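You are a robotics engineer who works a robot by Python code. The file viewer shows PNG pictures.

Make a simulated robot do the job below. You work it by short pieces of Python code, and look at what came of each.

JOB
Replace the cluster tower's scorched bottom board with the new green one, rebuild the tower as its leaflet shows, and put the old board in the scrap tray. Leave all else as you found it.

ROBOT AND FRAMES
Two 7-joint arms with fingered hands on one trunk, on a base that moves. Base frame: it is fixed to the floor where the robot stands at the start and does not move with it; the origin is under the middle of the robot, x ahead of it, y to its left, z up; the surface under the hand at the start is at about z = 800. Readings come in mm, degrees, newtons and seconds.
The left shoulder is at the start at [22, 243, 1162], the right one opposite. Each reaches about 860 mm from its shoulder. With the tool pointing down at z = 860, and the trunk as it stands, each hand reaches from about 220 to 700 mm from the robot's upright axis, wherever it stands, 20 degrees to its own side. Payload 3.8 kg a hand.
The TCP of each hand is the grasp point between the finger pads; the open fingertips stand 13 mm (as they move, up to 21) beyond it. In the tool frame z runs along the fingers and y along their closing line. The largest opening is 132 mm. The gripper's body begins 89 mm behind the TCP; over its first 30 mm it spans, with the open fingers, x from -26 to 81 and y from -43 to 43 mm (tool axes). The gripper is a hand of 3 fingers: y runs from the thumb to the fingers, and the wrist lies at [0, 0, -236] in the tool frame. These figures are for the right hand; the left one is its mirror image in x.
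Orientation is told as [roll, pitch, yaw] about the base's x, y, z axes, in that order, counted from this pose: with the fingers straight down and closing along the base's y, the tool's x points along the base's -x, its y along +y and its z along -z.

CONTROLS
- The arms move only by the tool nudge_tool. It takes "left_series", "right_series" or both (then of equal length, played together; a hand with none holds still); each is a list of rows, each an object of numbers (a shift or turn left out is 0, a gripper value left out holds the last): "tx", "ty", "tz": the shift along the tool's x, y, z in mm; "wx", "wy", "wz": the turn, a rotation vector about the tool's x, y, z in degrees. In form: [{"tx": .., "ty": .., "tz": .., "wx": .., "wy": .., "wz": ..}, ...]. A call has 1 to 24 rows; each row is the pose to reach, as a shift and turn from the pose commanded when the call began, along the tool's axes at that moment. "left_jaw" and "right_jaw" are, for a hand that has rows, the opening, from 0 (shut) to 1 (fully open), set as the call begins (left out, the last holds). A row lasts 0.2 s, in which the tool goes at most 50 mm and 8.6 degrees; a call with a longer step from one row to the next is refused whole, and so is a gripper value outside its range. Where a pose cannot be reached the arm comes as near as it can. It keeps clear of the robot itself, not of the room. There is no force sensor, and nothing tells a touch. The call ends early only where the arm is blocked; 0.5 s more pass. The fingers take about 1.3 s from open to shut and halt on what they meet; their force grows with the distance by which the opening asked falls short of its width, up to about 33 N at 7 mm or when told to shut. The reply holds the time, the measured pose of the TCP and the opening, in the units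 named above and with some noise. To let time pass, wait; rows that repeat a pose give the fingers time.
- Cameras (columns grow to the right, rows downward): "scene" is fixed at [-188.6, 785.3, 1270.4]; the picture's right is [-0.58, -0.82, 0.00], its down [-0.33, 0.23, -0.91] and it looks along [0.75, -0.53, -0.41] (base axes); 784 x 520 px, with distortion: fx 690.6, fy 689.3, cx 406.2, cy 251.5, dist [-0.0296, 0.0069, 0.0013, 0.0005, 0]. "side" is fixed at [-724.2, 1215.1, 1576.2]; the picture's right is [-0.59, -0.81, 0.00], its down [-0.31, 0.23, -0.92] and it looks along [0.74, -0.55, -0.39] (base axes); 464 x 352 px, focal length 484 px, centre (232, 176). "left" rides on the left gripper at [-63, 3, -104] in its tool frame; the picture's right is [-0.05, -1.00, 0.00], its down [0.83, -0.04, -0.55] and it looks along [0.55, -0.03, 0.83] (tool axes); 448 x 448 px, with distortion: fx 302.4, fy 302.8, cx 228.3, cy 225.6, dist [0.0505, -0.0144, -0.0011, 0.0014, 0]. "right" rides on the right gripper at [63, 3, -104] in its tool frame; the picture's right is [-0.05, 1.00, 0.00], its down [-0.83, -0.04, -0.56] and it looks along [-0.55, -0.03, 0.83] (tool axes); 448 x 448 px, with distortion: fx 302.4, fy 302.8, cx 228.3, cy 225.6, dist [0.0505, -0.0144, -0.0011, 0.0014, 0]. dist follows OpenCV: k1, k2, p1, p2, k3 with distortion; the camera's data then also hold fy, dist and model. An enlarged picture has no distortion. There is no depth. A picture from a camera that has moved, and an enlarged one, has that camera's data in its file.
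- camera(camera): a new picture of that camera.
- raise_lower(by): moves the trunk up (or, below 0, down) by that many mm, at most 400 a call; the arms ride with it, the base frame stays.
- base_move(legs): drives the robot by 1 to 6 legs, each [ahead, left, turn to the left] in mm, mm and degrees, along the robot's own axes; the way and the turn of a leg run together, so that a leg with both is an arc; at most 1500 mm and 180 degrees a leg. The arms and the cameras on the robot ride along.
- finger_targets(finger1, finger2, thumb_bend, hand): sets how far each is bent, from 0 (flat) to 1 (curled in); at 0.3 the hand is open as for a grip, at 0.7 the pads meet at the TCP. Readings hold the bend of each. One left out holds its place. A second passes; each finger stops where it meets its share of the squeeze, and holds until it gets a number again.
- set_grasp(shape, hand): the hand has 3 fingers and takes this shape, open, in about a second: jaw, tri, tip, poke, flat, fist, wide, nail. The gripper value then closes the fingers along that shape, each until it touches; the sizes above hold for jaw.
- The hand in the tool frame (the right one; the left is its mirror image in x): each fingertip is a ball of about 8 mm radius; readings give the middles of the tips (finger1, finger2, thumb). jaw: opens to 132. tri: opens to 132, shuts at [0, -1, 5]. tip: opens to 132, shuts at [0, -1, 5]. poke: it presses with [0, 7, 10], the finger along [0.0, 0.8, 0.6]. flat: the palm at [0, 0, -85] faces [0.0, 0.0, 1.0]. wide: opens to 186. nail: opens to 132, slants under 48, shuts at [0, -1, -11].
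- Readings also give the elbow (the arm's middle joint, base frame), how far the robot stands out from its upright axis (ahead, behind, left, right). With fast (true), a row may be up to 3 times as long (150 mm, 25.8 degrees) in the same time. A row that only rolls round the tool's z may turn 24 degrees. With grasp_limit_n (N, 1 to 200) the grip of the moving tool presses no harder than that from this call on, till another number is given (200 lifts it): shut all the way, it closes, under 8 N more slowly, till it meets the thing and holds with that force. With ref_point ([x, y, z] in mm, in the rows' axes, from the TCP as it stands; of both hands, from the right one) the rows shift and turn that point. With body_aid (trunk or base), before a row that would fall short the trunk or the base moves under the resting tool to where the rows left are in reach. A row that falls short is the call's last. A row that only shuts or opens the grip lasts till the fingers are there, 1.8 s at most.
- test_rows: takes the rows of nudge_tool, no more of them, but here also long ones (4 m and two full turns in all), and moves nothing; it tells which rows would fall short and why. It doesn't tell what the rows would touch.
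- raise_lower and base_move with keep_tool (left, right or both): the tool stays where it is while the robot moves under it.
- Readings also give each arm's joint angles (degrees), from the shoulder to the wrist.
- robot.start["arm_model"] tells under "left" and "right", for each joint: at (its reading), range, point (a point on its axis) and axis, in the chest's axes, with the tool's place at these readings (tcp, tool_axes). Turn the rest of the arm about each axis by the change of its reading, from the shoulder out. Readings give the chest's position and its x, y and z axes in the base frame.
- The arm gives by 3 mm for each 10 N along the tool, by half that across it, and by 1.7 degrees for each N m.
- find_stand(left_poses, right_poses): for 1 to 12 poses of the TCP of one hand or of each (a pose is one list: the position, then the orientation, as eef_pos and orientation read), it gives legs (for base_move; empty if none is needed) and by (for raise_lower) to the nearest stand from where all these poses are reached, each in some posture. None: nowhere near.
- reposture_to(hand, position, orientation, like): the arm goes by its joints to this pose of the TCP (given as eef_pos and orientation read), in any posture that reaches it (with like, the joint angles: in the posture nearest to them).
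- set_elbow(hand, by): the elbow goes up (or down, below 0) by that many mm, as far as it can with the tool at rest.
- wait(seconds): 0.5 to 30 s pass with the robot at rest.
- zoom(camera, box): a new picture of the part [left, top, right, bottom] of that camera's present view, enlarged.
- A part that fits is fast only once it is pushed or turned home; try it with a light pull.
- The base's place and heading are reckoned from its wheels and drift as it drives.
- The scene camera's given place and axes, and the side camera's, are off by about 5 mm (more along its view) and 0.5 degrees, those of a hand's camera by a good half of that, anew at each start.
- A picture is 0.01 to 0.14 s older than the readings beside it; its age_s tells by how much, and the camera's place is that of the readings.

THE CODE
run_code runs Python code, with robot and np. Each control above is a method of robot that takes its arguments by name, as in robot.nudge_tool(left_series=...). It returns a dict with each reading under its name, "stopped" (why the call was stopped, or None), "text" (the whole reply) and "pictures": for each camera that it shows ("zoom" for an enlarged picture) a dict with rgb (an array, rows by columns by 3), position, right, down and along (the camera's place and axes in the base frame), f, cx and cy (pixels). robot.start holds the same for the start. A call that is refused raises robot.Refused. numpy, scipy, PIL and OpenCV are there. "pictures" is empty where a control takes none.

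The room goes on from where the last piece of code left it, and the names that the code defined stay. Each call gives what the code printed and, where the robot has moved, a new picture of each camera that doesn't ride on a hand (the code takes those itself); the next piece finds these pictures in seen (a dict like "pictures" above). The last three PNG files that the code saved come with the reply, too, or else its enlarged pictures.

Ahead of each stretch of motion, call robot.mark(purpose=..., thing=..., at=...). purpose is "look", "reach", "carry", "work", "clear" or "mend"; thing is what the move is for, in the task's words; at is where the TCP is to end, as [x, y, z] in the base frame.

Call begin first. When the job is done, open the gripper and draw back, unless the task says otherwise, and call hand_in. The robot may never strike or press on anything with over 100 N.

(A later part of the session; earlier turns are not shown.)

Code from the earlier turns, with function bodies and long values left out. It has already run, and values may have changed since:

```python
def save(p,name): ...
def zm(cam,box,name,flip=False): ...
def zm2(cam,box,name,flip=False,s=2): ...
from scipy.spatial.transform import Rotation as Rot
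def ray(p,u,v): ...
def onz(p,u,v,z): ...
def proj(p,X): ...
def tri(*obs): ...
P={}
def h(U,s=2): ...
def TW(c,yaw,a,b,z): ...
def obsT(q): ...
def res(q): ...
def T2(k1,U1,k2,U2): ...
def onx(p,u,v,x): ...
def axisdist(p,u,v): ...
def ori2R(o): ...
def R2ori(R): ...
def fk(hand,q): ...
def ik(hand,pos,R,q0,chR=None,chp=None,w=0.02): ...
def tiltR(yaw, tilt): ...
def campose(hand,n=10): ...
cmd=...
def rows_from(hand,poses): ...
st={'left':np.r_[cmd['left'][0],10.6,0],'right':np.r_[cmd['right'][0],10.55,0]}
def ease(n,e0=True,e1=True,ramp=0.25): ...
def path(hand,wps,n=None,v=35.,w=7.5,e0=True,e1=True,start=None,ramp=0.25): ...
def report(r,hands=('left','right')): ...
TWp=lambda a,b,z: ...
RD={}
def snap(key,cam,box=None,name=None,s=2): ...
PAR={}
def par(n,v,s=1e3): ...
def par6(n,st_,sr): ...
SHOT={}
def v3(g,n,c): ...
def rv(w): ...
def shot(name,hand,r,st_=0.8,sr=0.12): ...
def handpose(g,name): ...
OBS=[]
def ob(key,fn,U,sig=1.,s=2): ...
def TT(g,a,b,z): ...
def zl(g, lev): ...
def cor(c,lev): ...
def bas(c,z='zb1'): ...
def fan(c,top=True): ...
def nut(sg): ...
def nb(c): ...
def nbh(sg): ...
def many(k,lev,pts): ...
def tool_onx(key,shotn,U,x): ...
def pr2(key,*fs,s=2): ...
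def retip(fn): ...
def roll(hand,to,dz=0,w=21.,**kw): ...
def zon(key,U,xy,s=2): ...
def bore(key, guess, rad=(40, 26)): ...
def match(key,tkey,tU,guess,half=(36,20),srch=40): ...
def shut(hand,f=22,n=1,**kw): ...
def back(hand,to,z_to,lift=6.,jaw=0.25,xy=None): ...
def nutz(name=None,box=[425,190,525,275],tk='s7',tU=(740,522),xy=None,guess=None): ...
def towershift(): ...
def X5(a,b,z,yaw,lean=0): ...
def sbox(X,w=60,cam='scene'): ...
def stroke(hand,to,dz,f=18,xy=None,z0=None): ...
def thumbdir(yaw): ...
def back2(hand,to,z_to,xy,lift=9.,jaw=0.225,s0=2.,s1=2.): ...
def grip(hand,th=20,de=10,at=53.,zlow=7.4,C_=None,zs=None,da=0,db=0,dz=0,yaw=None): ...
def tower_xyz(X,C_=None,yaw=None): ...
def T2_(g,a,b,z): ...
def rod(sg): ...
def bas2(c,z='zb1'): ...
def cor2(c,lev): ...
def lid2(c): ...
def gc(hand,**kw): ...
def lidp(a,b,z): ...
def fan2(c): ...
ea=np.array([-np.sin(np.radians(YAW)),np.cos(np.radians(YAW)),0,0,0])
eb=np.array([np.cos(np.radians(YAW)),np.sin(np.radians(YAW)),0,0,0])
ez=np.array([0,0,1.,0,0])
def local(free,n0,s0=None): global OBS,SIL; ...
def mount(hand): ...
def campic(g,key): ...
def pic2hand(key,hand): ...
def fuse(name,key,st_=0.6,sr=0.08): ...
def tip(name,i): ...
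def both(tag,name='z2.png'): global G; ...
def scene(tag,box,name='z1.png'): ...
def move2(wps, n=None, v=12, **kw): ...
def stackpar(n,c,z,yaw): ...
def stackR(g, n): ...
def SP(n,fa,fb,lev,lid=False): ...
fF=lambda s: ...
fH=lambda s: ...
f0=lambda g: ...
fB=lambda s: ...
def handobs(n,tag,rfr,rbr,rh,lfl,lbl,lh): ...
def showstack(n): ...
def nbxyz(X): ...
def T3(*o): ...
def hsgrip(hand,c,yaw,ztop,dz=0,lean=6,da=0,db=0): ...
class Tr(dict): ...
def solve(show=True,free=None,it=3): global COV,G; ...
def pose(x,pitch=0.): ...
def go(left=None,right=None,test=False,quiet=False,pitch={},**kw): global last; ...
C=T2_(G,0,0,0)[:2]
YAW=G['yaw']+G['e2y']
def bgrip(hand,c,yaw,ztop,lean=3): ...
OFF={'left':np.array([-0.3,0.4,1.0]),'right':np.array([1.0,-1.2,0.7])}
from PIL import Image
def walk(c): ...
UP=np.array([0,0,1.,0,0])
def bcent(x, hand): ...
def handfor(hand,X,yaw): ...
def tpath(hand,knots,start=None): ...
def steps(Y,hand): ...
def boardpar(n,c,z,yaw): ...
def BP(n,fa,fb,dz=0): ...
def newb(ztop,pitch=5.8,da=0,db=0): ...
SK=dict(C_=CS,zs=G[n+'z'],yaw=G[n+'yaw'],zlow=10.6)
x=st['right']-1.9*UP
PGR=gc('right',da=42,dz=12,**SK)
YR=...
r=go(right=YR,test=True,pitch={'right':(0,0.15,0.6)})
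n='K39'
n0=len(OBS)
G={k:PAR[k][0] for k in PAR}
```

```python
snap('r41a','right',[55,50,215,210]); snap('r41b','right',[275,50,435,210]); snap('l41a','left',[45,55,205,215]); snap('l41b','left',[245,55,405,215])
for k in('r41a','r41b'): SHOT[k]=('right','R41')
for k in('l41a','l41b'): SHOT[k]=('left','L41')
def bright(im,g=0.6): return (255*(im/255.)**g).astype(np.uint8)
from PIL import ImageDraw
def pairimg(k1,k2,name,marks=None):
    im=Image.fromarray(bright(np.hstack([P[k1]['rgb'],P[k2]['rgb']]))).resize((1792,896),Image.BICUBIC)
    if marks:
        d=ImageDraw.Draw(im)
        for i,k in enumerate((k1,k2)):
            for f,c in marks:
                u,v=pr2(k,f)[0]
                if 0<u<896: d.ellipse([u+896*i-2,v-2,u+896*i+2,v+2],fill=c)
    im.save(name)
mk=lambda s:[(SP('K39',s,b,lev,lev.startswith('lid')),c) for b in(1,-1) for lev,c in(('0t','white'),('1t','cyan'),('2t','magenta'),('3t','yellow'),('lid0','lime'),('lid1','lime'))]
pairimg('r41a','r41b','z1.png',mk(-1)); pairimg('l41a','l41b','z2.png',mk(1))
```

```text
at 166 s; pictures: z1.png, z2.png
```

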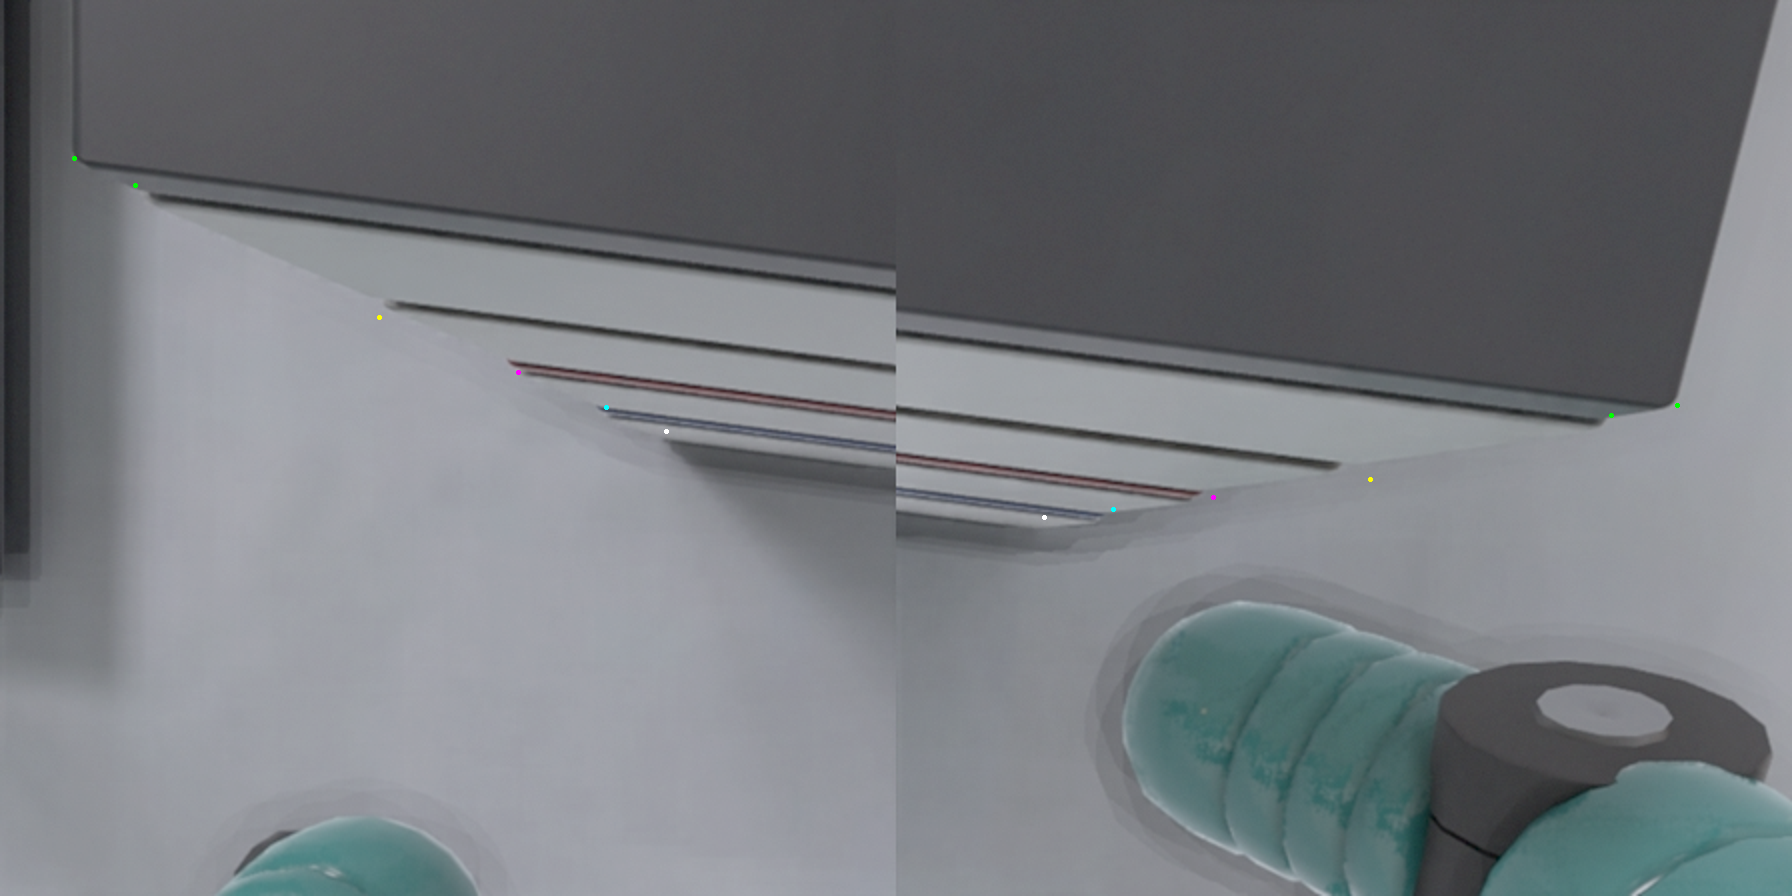

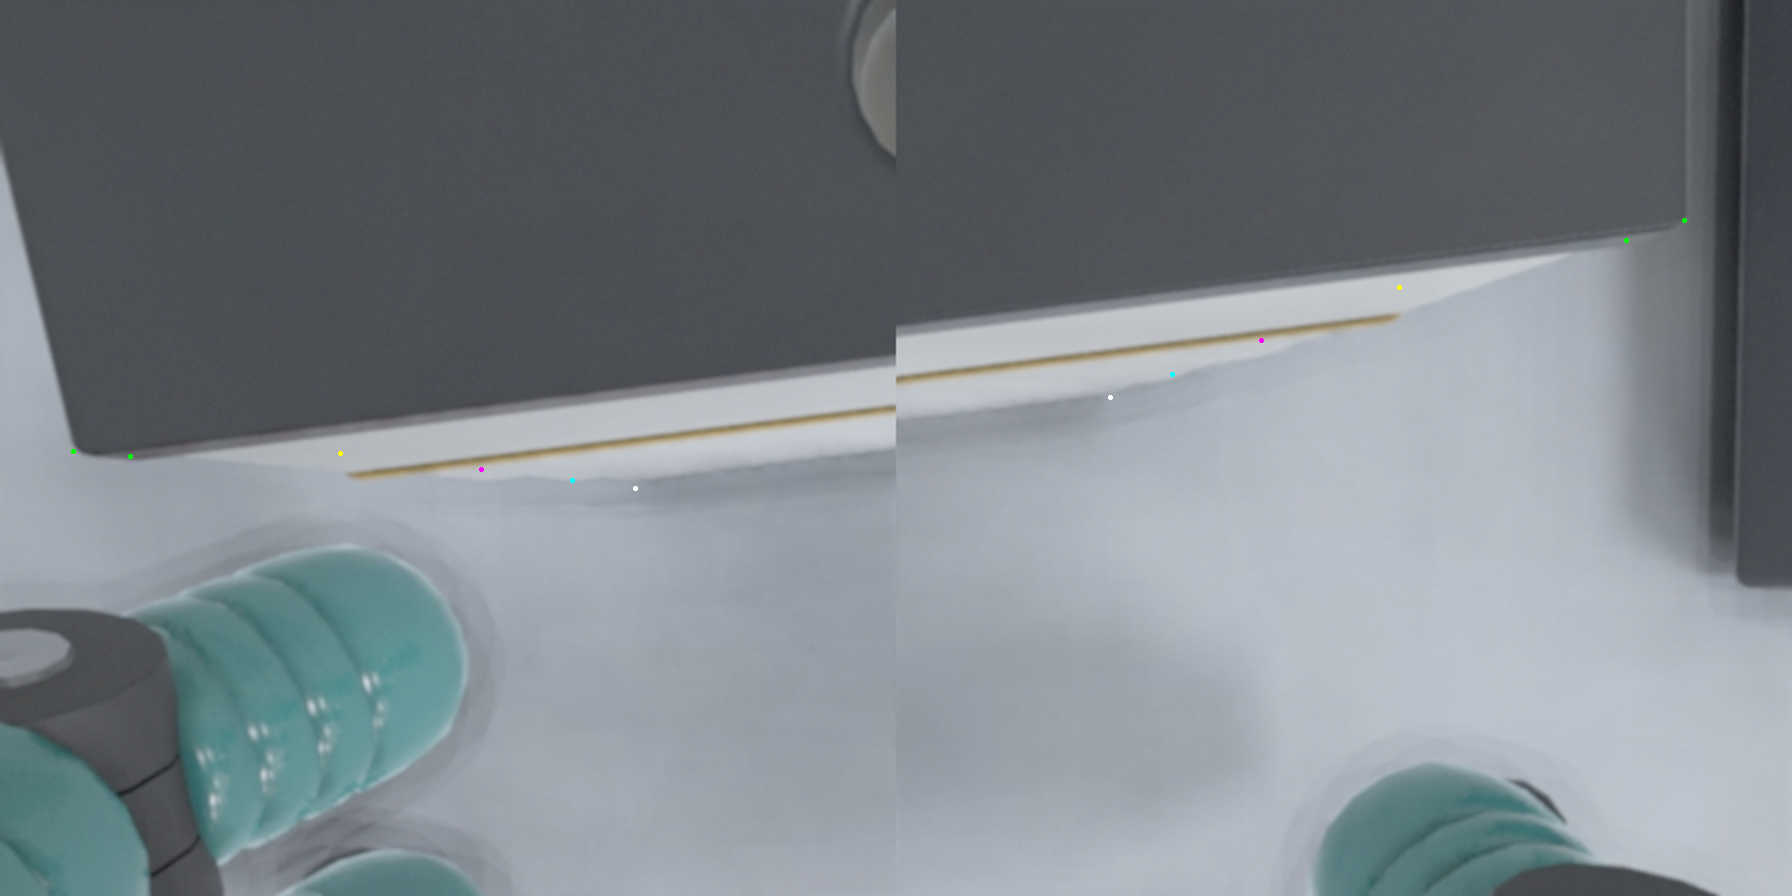

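```python
CS=np.array([G['K39x'],G['K39y']]); YS=G['K39yaw']
def lay(key,U,lev,dz=0):
    z=G['K39z']+zl(G,lev)-zl(G,'0t')+dz; return tower_xyz(onz(campic(G,key),*h(U),z),CS,YS)[:2]
Lh,Wh=G['L']/2,G['W']/2
for nm,key,U,lev,dz,c in [('sp1 fr','r41a',(668,441),'0t',0,(-1,-1)),('sp1 br','r41b',(1045-896,528),'0t',0,(-1,1)),('blue fr','r41a',(600,407),'1t',0,(-1,-1)),('blue br','r41b',(1107-896,516),'1t',0,(-1,1)),
  ('red fr','r41a',(509,361),'2t',0,(-1,-1)),('red br','r41b',(1203-896,493),'2t',0,(-1,1)),('sp3top fr','r41a',(388,303),'3t',-1.7,(-1,-1)),('sp3top br','r41b',(1340-896,467),'3t',-1.7,(-1,1)),
  ('sp4top fr','r41a',(150,196),'lid0',0,(-1,-1)),('sp4top br','r41b',(1603-896,423),'lid0',0,(-1,1)),('lid fr','r41a',(74,158),'lid1',0,(-1,-1)),('lid br','r41b',(1677-896,406),'lid1',0,(-1,1)),
  ('yel bl','l41a',(348,474),'3t',0,(1,1)),('yel fl','l41b',(1398-896,314),'3t',0,(1,-1)),('lid bl','l41a',(76,454),'lid1',0,(1,1)),('lid fl','l41b',(1686-896,222),'lid1',0,(1,-1))]:
    print(nm,(lay(key,U,lev,dz)-np.array([c[0]*Lh,c[1]*Wh])).round(2))
snap('r41h','right',[218,18,278,78]); snap('l41h','left',[186,36,246,96]); pairimg('r41h','l41h','z2.png')
scene('41k',[340,235,430,320],'z1.png')
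```

```text
sp1 fr [-0.78  0.18]
sp1 br [-0.84  0.22]
blue fr [-0.05 -0.4 ]
blue br [-0.49 -0.32]
red fr [ 0.54 -0.54]
red br [ 0.2  -0.58]
sp3top fr [ 0.82 -0.27]
sp3top br [ 0.55 -0.74]
sp4top fr [ 0.99 -0.17]
sp4top br [ 0.79 -0.8 ]
lid fr [ 1.26 -0.64]
lid br [ 1.02 -0.6 ]
yel bl [ 0.99 -0.16]
yel fl [1.19 0.12]
lid bl [ 1.15 -0.31]
lid fl [ 1.31 -0.23]
at 166 s; pictures: z2.png, z1.png
```

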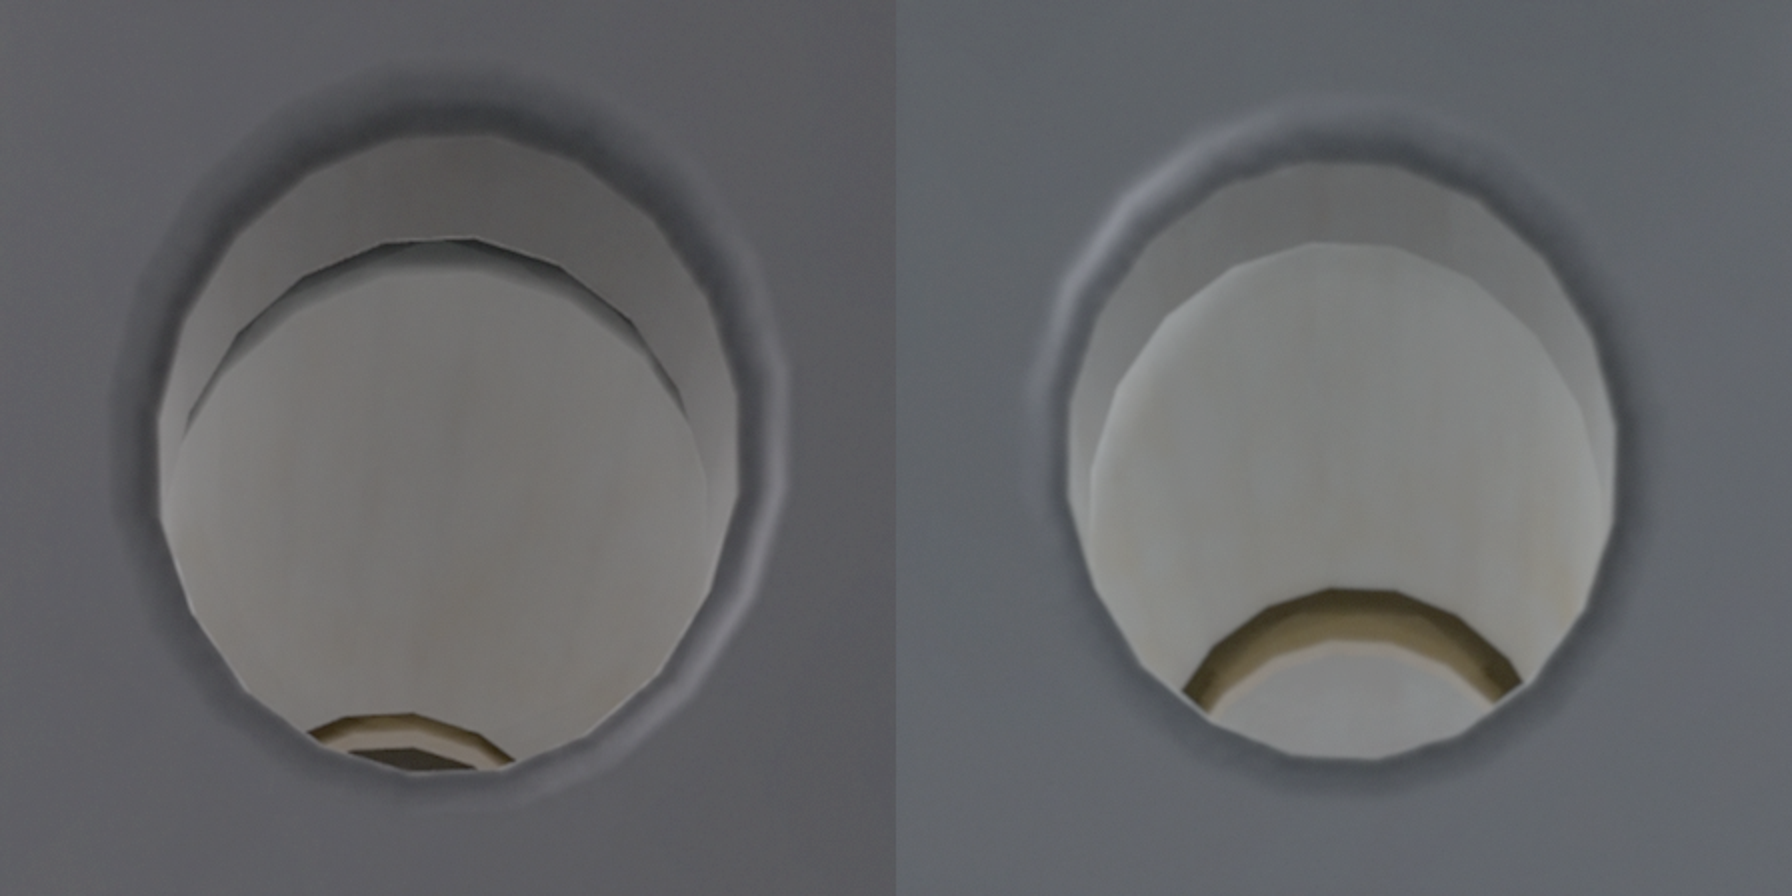

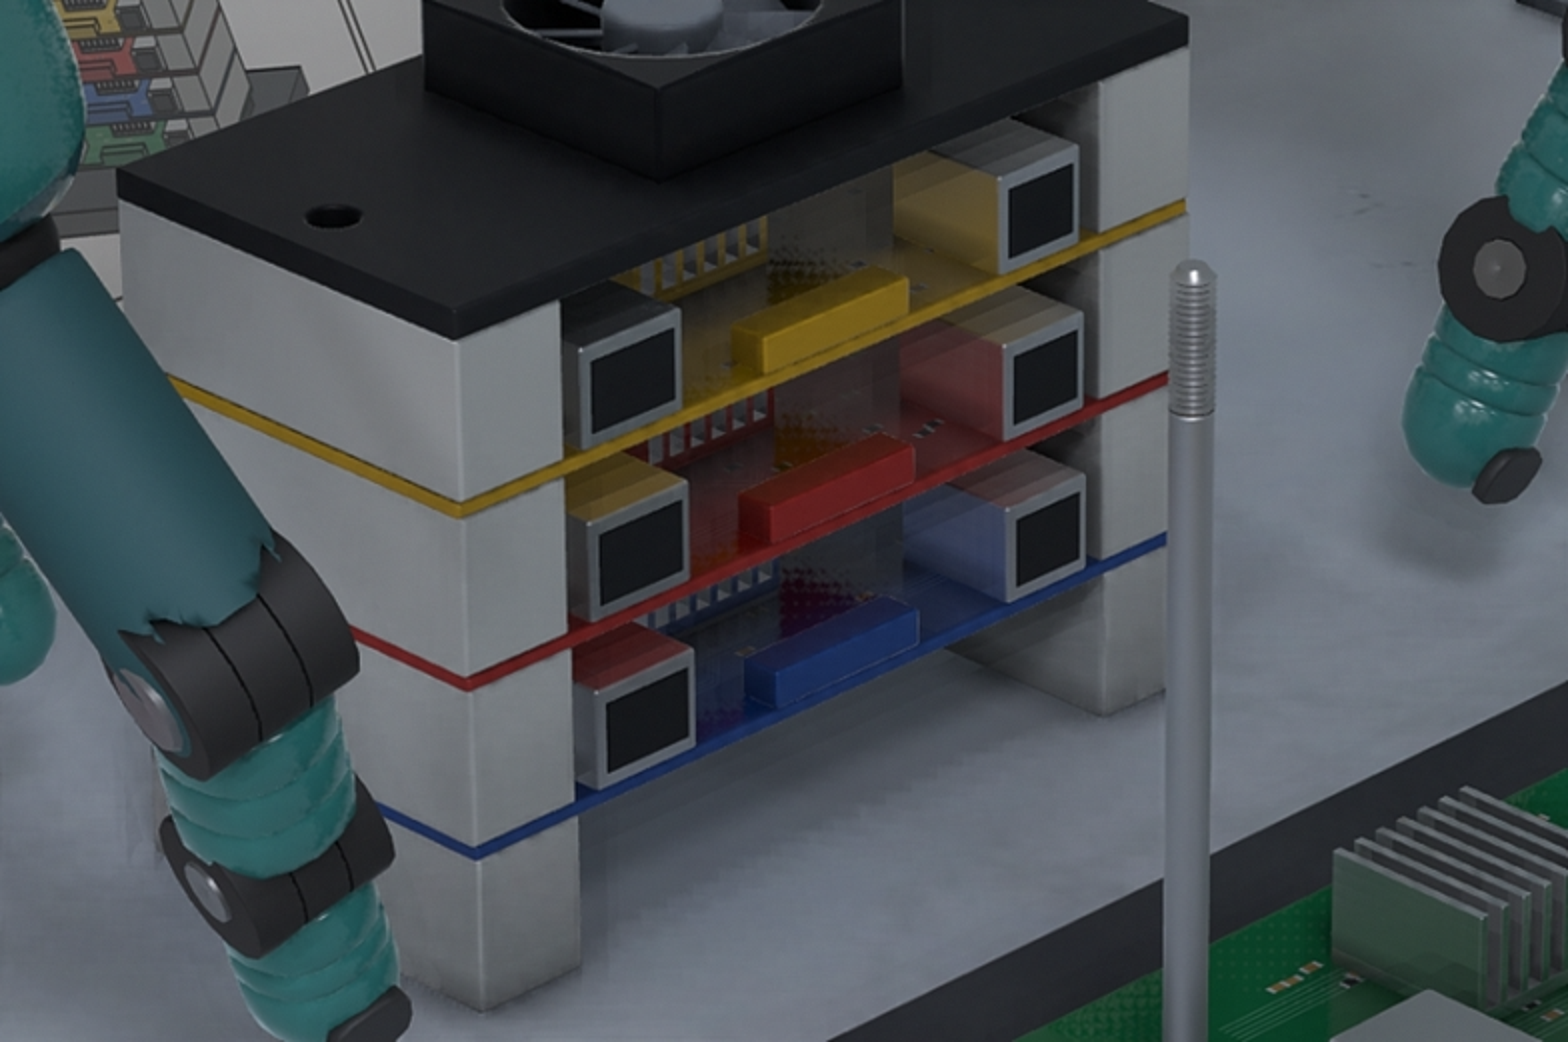

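```python
OFF['left']=np.array([0.3,0.7,0.3]); OFF['right']=np.array([1.2,-2.3,0.2])
CS1=TW(CS,YS,-0.4,0.0,0)[:2]
SK=dict(C_=CS1,zs=800.1,yaw=YS,zlow=10.6)
G2L=gc('left',**SK); G2R=gc('right',**SK); print(G2L,G2R)
YL=tpath('left',[(4,G2L+12*ea+2.5*UP),(7,G2L)]); YR=tpath('right',[(4,G2R-12*ea+2.5*UP),(7,G2R)])
robot.mark(purpose='reach',thing='stack of spacers, boards and lid',at=G2L[:3].tolist())
go(left=YL,right=YR,right_jaw=0.57)
both('42'); scene('42',[320,230,450,325])
```

```text
[572.27 351.42 818.83 -88.43 -20.  ] [590.67 260.12 818.93 -68.43  20.  ]
left cmd [572.3 351.4 818.8 -88.4 -20. ] err [1.1 0.8 1.6] [ 0.1  0.1 -0.1] w 74.0 q [83, 40, -76, 73, -82, 66, -144] tips [[-11.9, 45.4, 5.5], [11.9, 45.4, 5.2], [-0.4, -44.9, 3.7]]
right cmd [590.7 260.1 818.9 -68.4  20. ] err [ 0.1 -1.3 -0.6] [ 0.   0.  -0.2] w 73.6 q [82, 35, -71, 69, 95, -69, 35] tips [[12.6, 44.4, 5.0], [-12.1, 44.5, 5.5], [0.5, -47.0, 4.3]]
t 168.1 stopped None
at 168 s; pictures: scene, side, z2.png, z1.png
```

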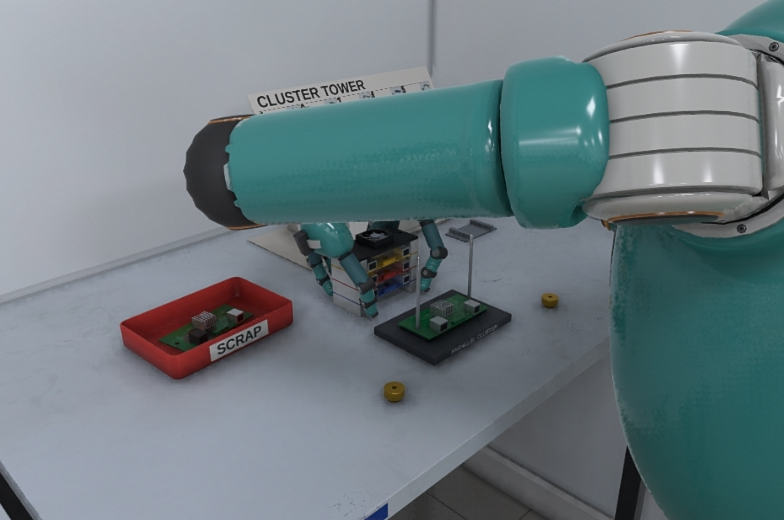

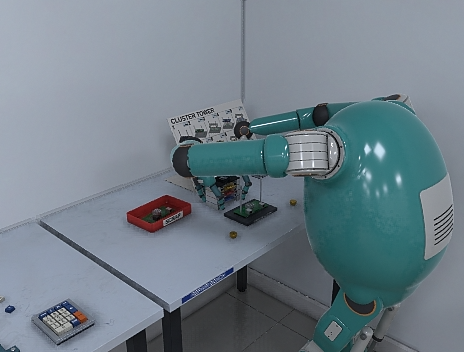

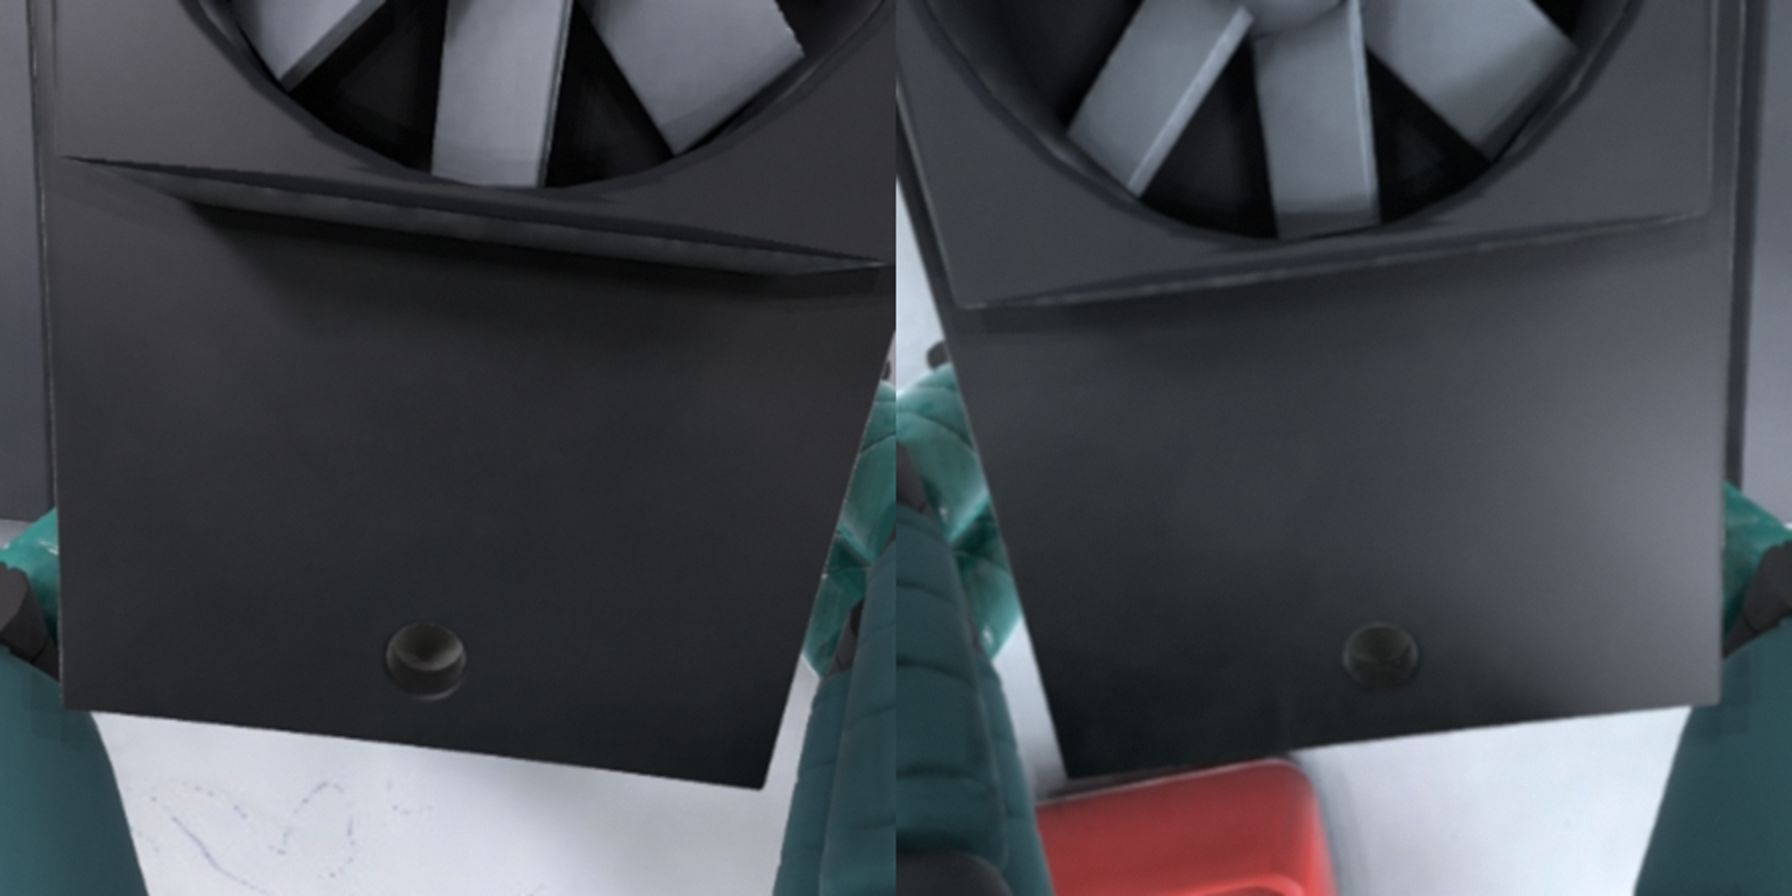

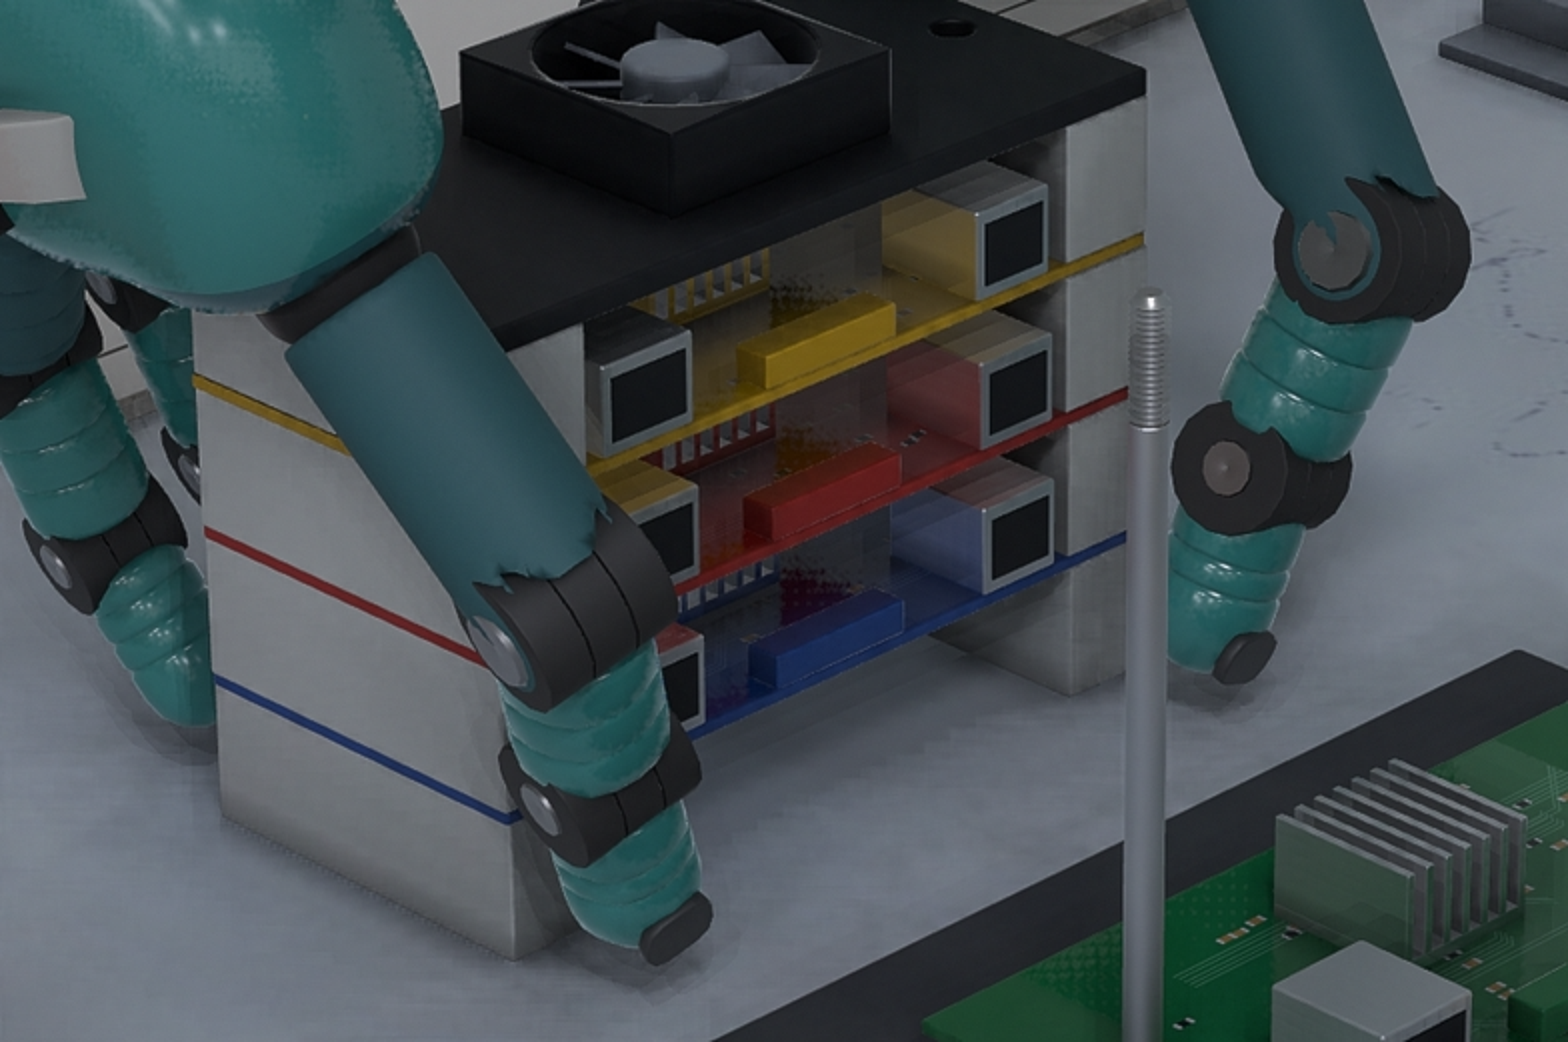

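```python
n='K39'; n0=len(OBS)
handobs(n,'42',(63,709),(762,790),(425,661),(1719,703),(1068,779),(1381,655))
ob('l42',SP(n,fF(1),fF(1),'fan',1),(957-896,307),3); ob('l42',SP(n,fF(1),fF(-1),'fan',1),(1708-896,214),3)
G={k:PAR[k][0] for k in PAR}
local(lambda k:k.startswith('R42_') or k.startswith('L42_'),n0)
for hd,sh in(('left','L42'),('right','R42')):
    p,R=handpose(G,sh); want=grip(hd,**SK)
    print(hd,'actual-cmd',(p-cmd[hd][0]).round(2),np.degrees(Rot.from_matrix(R@cmd[hd][1].T).as_rotvec()).round(2),'actual-wanted abz',(tower_xyz(p,CS1,YS)-tower_xyz(want[:3],CS1,YS)).round(2),[(tower_xyz(tip(sh,i)(G),CS1,YS)-[0,0,800.1]).round(1).tolist() for i in range(3)])
```

```text
res [('r42', [-1.5, -0.2]), ('r42', [1.7, 0.6]), ('r42', [0.6, 0.1]), ('l42', [-0.1, -1.2]), ('l42', [-0.1, -0.4]), ('l42', [-0.0, 3.2]), ('l42', [2.6, -1.9]), ('l42', [-0.8, -3.4])]
left actual-cmd [ 0.61 -0.09  1.24] [ 0.11  0.01 -0.1 ] actual-wanted abz [-0.84  0.14  0.94] [[26.6, 42.8, 19.4], [48.8, 46.8, 11.3], [53.8, -44.0, 16.2]]
right actual-cmd [ 1.31 -1.59  0.13] [ 0.06 -0.05 -0.22] actual-wanted abz [ 0.67  0.25 -0.07] [[-27.1, 42.1, 18.5], [-49.3, 46.0, 10.3], [-54.1, -46.0, 15.1]]
at 168 s; pictures: none, as the robot has not moved
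```

```python
xl=st['left']-0.8*UP+0.4*ea; xr=st['right']-0.3*ea
go(left=[xl]*5,right=[xr]*5,left_jaw=0.,right_jaw=0.,grasp_limit_n=7.9)
both('43'); scene('43',[320,230,450,325])
```

```text
left cmd [572.2 351.8 818.  -88.4 -20. ] err [0.7 0.3 0.4] [ 0.1 -0.3  0. ] w 54.8 q [83, 40, -76, 73, -82, 65, -144] tips [[-11.7, 37.0, 4.7], [12.2, 33.1, 4.7], [0.3, -37.2, 3.7]]
right cmd [590.7 259.8 818.9 -68.4  20. ] err [ 0.1 -1.1 -0.6] [-0.1 -0.1 -0.3] w 54.6 q [82, 35, -71, 69, 95, -69, 35] tips [[12.3, 36.7, 5.3], [-12.0, 32.9, 5.9], [-0.3, -37.6, 4.0]]
t 170.2 stopped None
at 170 s; pictures: scene, side, z2.png, z1.png
```

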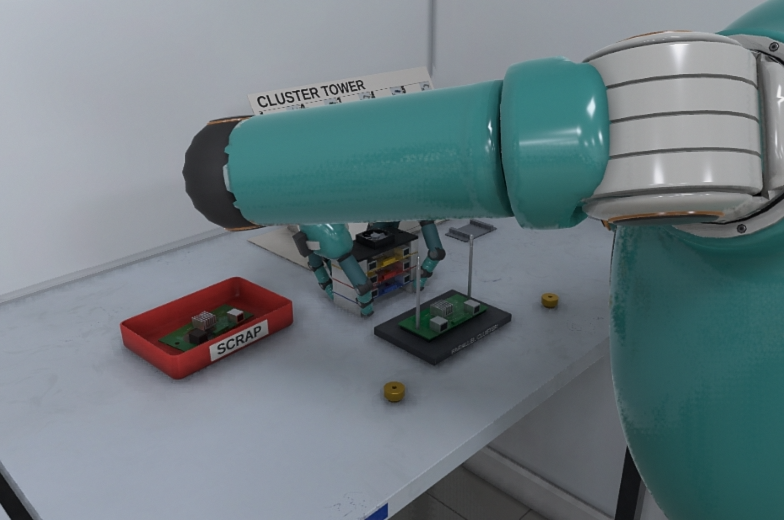

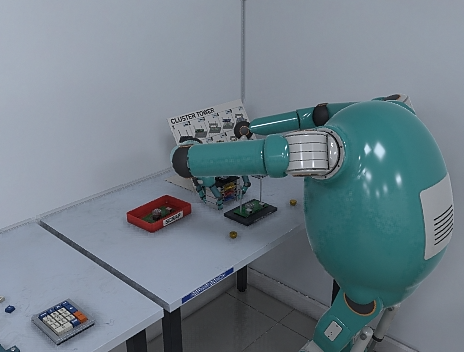

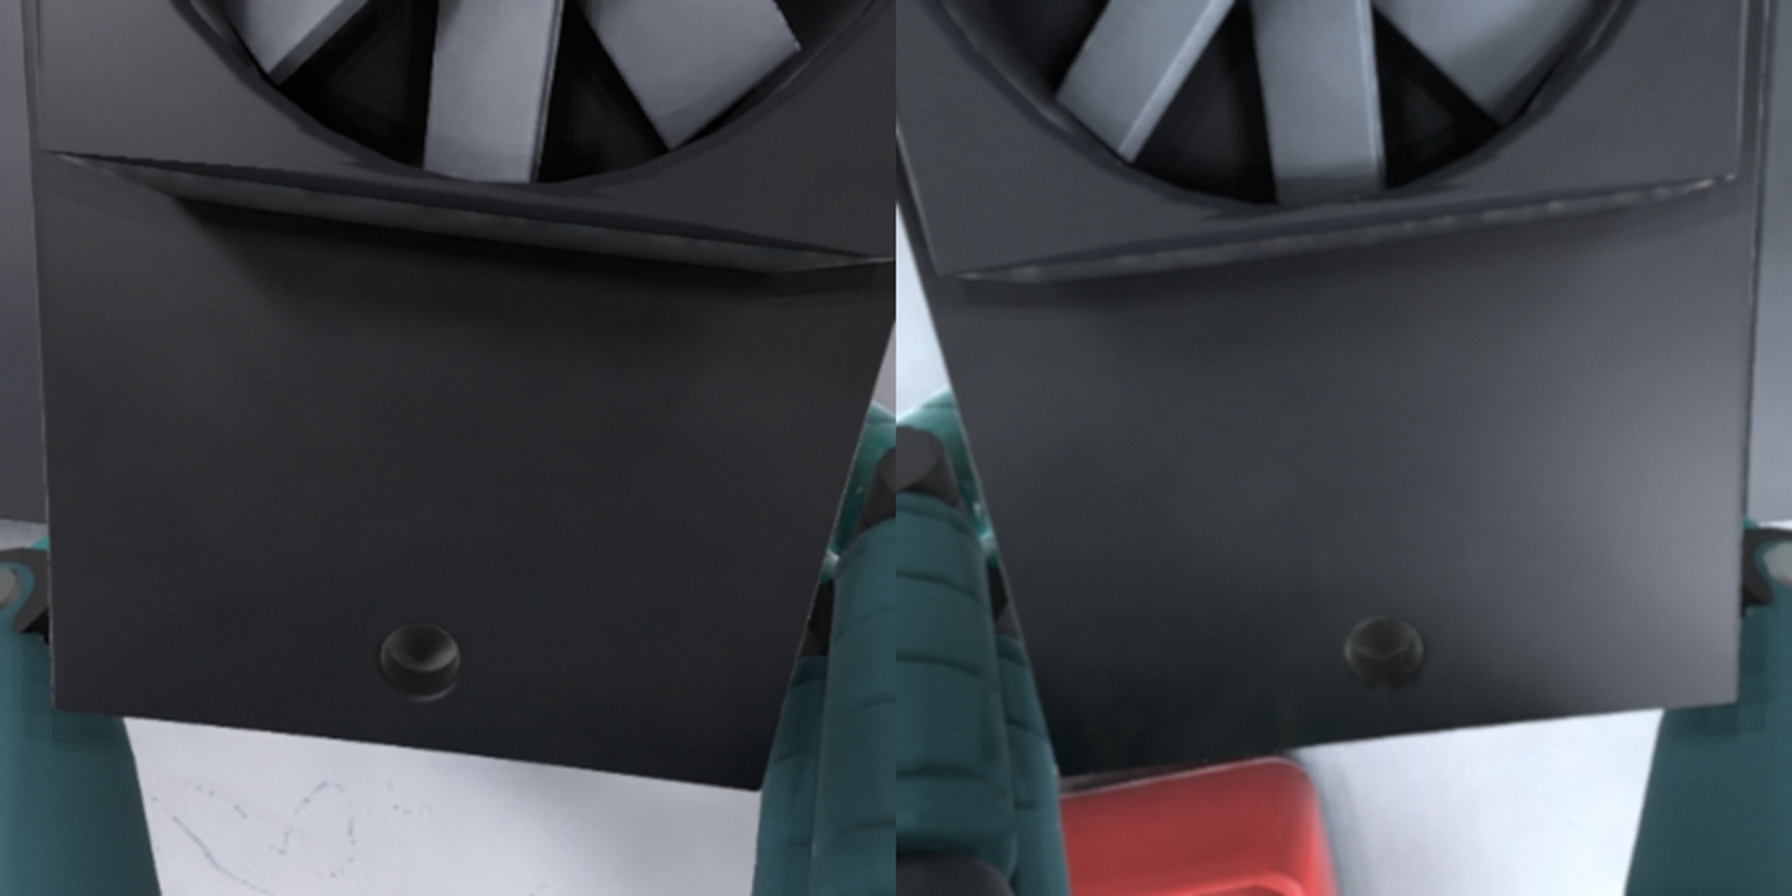

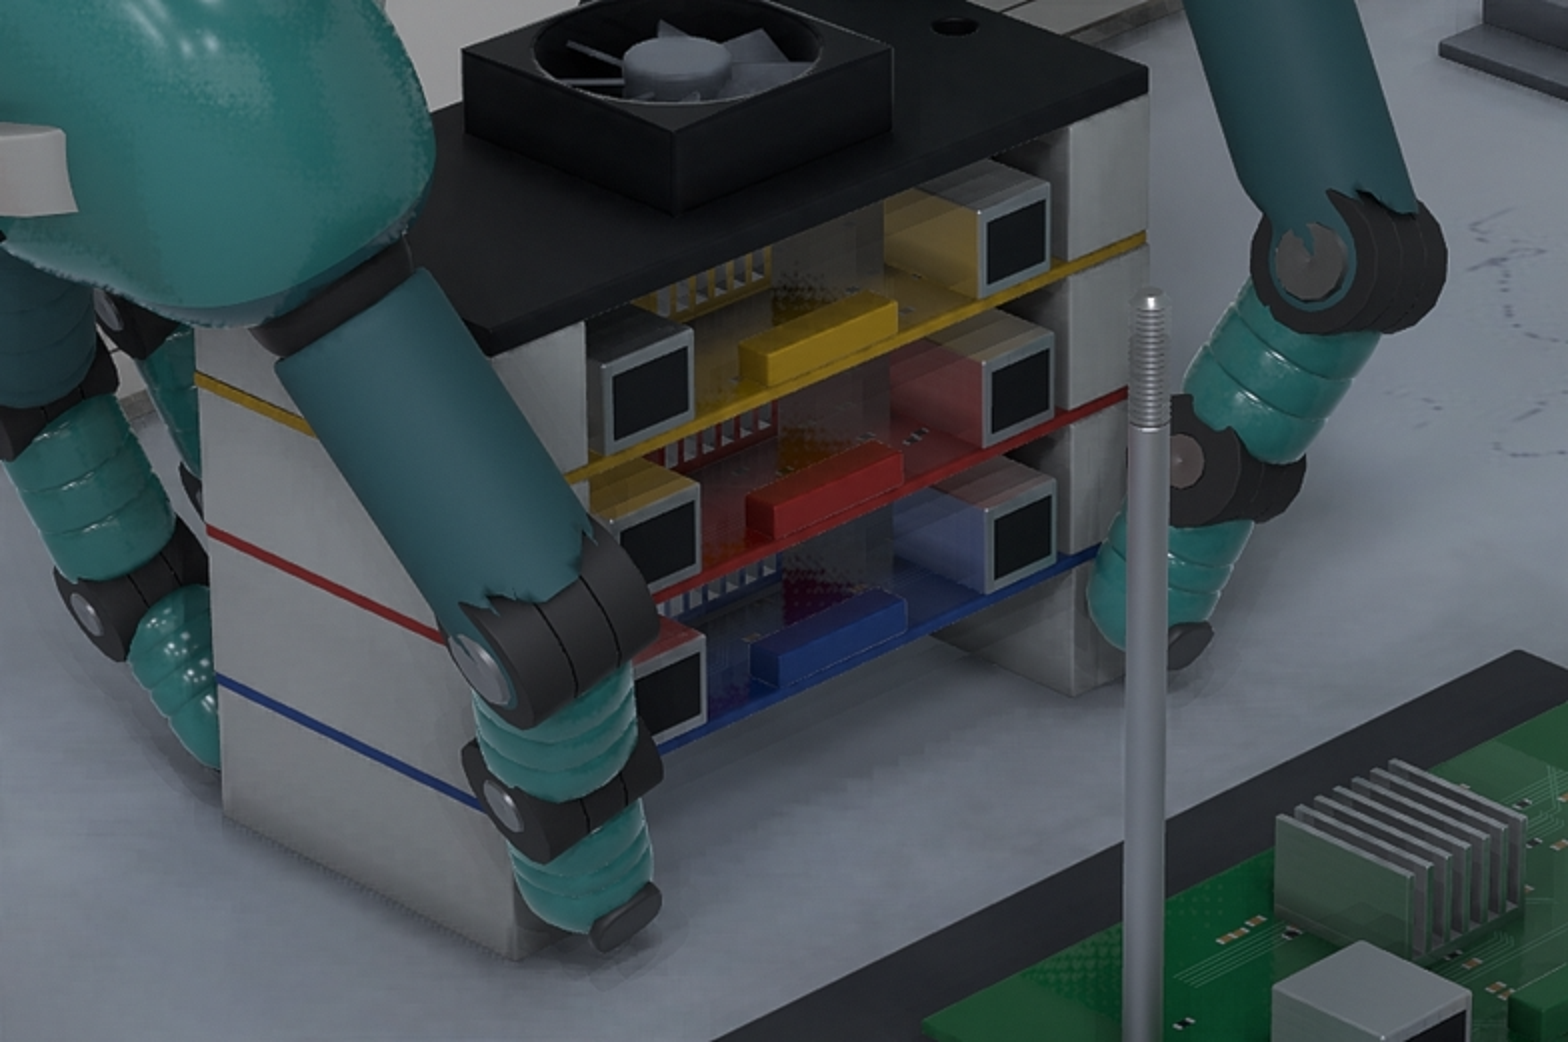

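```python
import linecache
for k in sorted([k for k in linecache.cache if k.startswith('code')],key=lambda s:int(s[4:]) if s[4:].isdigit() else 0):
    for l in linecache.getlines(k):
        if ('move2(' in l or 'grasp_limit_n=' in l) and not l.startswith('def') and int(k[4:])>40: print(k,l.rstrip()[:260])
for k in ['r24','r25','r26','r27','r28','r29']:
    if k in RD: print(k,RD[k]['r']['left_width'],RD[k]['r']['right_width'],RD[k]['st'])
print({k:round(G['K26'+k],2) for k in('x','y','z','yaw','ra','rb','la','lb','ly')}); print({k:round(G['K27'+k],2) for k in('x','y','z','yaw','ra','rb','la','lb','ly')})
```

```text
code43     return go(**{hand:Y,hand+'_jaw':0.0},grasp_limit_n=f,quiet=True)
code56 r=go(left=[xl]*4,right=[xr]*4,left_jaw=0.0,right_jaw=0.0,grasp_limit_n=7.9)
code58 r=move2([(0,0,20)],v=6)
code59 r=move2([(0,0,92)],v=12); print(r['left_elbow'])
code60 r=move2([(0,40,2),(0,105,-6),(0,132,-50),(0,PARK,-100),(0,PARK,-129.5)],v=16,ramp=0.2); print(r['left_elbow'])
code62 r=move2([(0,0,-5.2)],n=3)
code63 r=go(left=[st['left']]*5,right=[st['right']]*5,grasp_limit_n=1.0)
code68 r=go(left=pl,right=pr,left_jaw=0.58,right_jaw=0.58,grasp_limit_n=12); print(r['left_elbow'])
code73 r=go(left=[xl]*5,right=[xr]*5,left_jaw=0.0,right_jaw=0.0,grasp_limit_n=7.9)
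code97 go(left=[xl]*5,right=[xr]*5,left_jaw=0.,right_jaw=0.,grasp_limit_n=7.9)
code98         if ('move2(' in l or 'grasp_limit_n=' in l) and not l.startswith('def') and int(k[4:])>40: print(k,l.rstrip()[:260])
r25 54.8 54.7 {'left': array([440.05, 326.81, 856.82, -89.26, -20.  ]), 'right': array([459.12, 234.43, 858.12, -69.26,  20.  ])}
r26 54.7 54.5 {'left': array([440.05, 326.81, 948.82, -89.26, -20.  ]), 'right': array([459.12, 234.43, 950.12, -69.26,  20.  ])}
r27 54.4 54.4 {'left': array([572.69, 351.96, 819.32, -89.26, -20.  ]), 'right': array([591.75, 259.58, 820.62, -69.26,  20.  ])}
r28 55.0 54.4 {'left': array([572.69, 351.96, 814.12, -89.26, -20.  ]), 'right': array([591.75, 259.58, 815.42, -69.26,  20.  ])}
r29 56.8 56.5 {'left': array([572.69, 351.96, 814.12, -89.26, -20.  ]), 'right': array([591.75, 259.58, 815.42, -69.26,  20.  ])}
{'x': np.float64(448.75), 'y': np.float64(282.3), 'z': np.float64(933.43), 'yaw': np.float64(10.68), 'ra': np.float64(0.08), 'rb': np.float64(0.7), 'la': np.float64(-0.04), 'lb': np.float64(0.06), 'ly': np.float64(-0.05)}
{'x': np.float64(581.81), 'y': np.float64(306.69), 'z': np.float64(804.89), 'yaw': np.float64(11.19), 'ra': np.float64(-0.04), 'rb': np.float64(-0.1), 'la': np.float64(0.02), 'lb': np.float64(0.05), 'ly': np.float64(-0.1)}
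at 170 s; pictures: none, as the robot has not moved
```

```python
S0={k:st[k].copy() for k in st}; SC0=TW(CS1,YS,-0.2,-0.2,800.1)
def spose(da,db,dz,dyaw=0.,tilt=0.):
    # both hands for the stack shifted (tower axes), turned about its centre, and tilted (left end up, degrees)
    out={}
    for k in S0:
        x=S0[k].copy(); d=x[:3]-SC0
        Rm=Rot.from_rotvec(np.radians(tilt)*eb[:3]).as_matrix()@Rot.from_euler('z',dyaw,degrees=True).as_matrix()
        x[:3]=SC0+Rm@d+(da*ea+db*eb+dz*ez)[:3]; x[3]+=dyaw; x[4]+=tilt*TS; out[k]=x
    return out
TS=1.
a_=spose(0,0,0,0,5); 
for k in a_:
    dR=pose(a_[k])[1]@pose(S0[k])[1].T; print(k,np.degrees(Rot.from_matrix(dR).as_rotvec()).round(2),(a_[k]-S0[k]).round(1))
SP_=np.zeros(5)
def smove(knots,test=False,**kw):
    global SP_
    Y=tpath('left',knots,start=SP_); Z=[spose(*y) for y in Y]
    r=go(left=[z['left'] for z in Z],right=[z['right'] for z in Z],test=test,**kw)
    if test: print(np.round(Y,1))
    else: SP_=Y[-1].copy()
    return r
robot.mark(purpose='carry',thing='stack of spacers, boards and lid, back onto the rods',at=spose(0,-133.7,133)['left'][:3].tolist())
smove([(5,[0,0,18,0,0])])
both('44'); scene('44',[320,220,450,315])
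```

```text
left [5.   0.14 0.  ] [ 0.3 -1.7  4.1  0.   5. ]
right [4.65 1.84 0.  ] [ 0.3 -1.4 -4.1  0.   5. ]
left cmd [572.2 351.8 836.  -88.4 -20. ] err [-1.1  1.2  0.5] [ 0.2 -0.1  0.1] w 54.4 q [84, 42, -75, 74, -81, 67, -143] tips [[-11.9, 35.9, 5.6], [12.2, 33.1, 4.7], [0.3, -37.2, 3.7]]
right cmd [590.7 259.8 836.9 -68.4  20. ] err [ 0.4 -2.   1.7] [ 0.1  0.  -0.1] w 54.4 q [84, 37, -72, 70, 97, -70, 36] tips [[11.7, 35.8, 4.8], [-11.8, 31.7, 5.0], [-0.3, -37.6, 4.0]]
t 172.1 stopped None
at 172 s; pictures: scene, side, z2.png, z1.png
```

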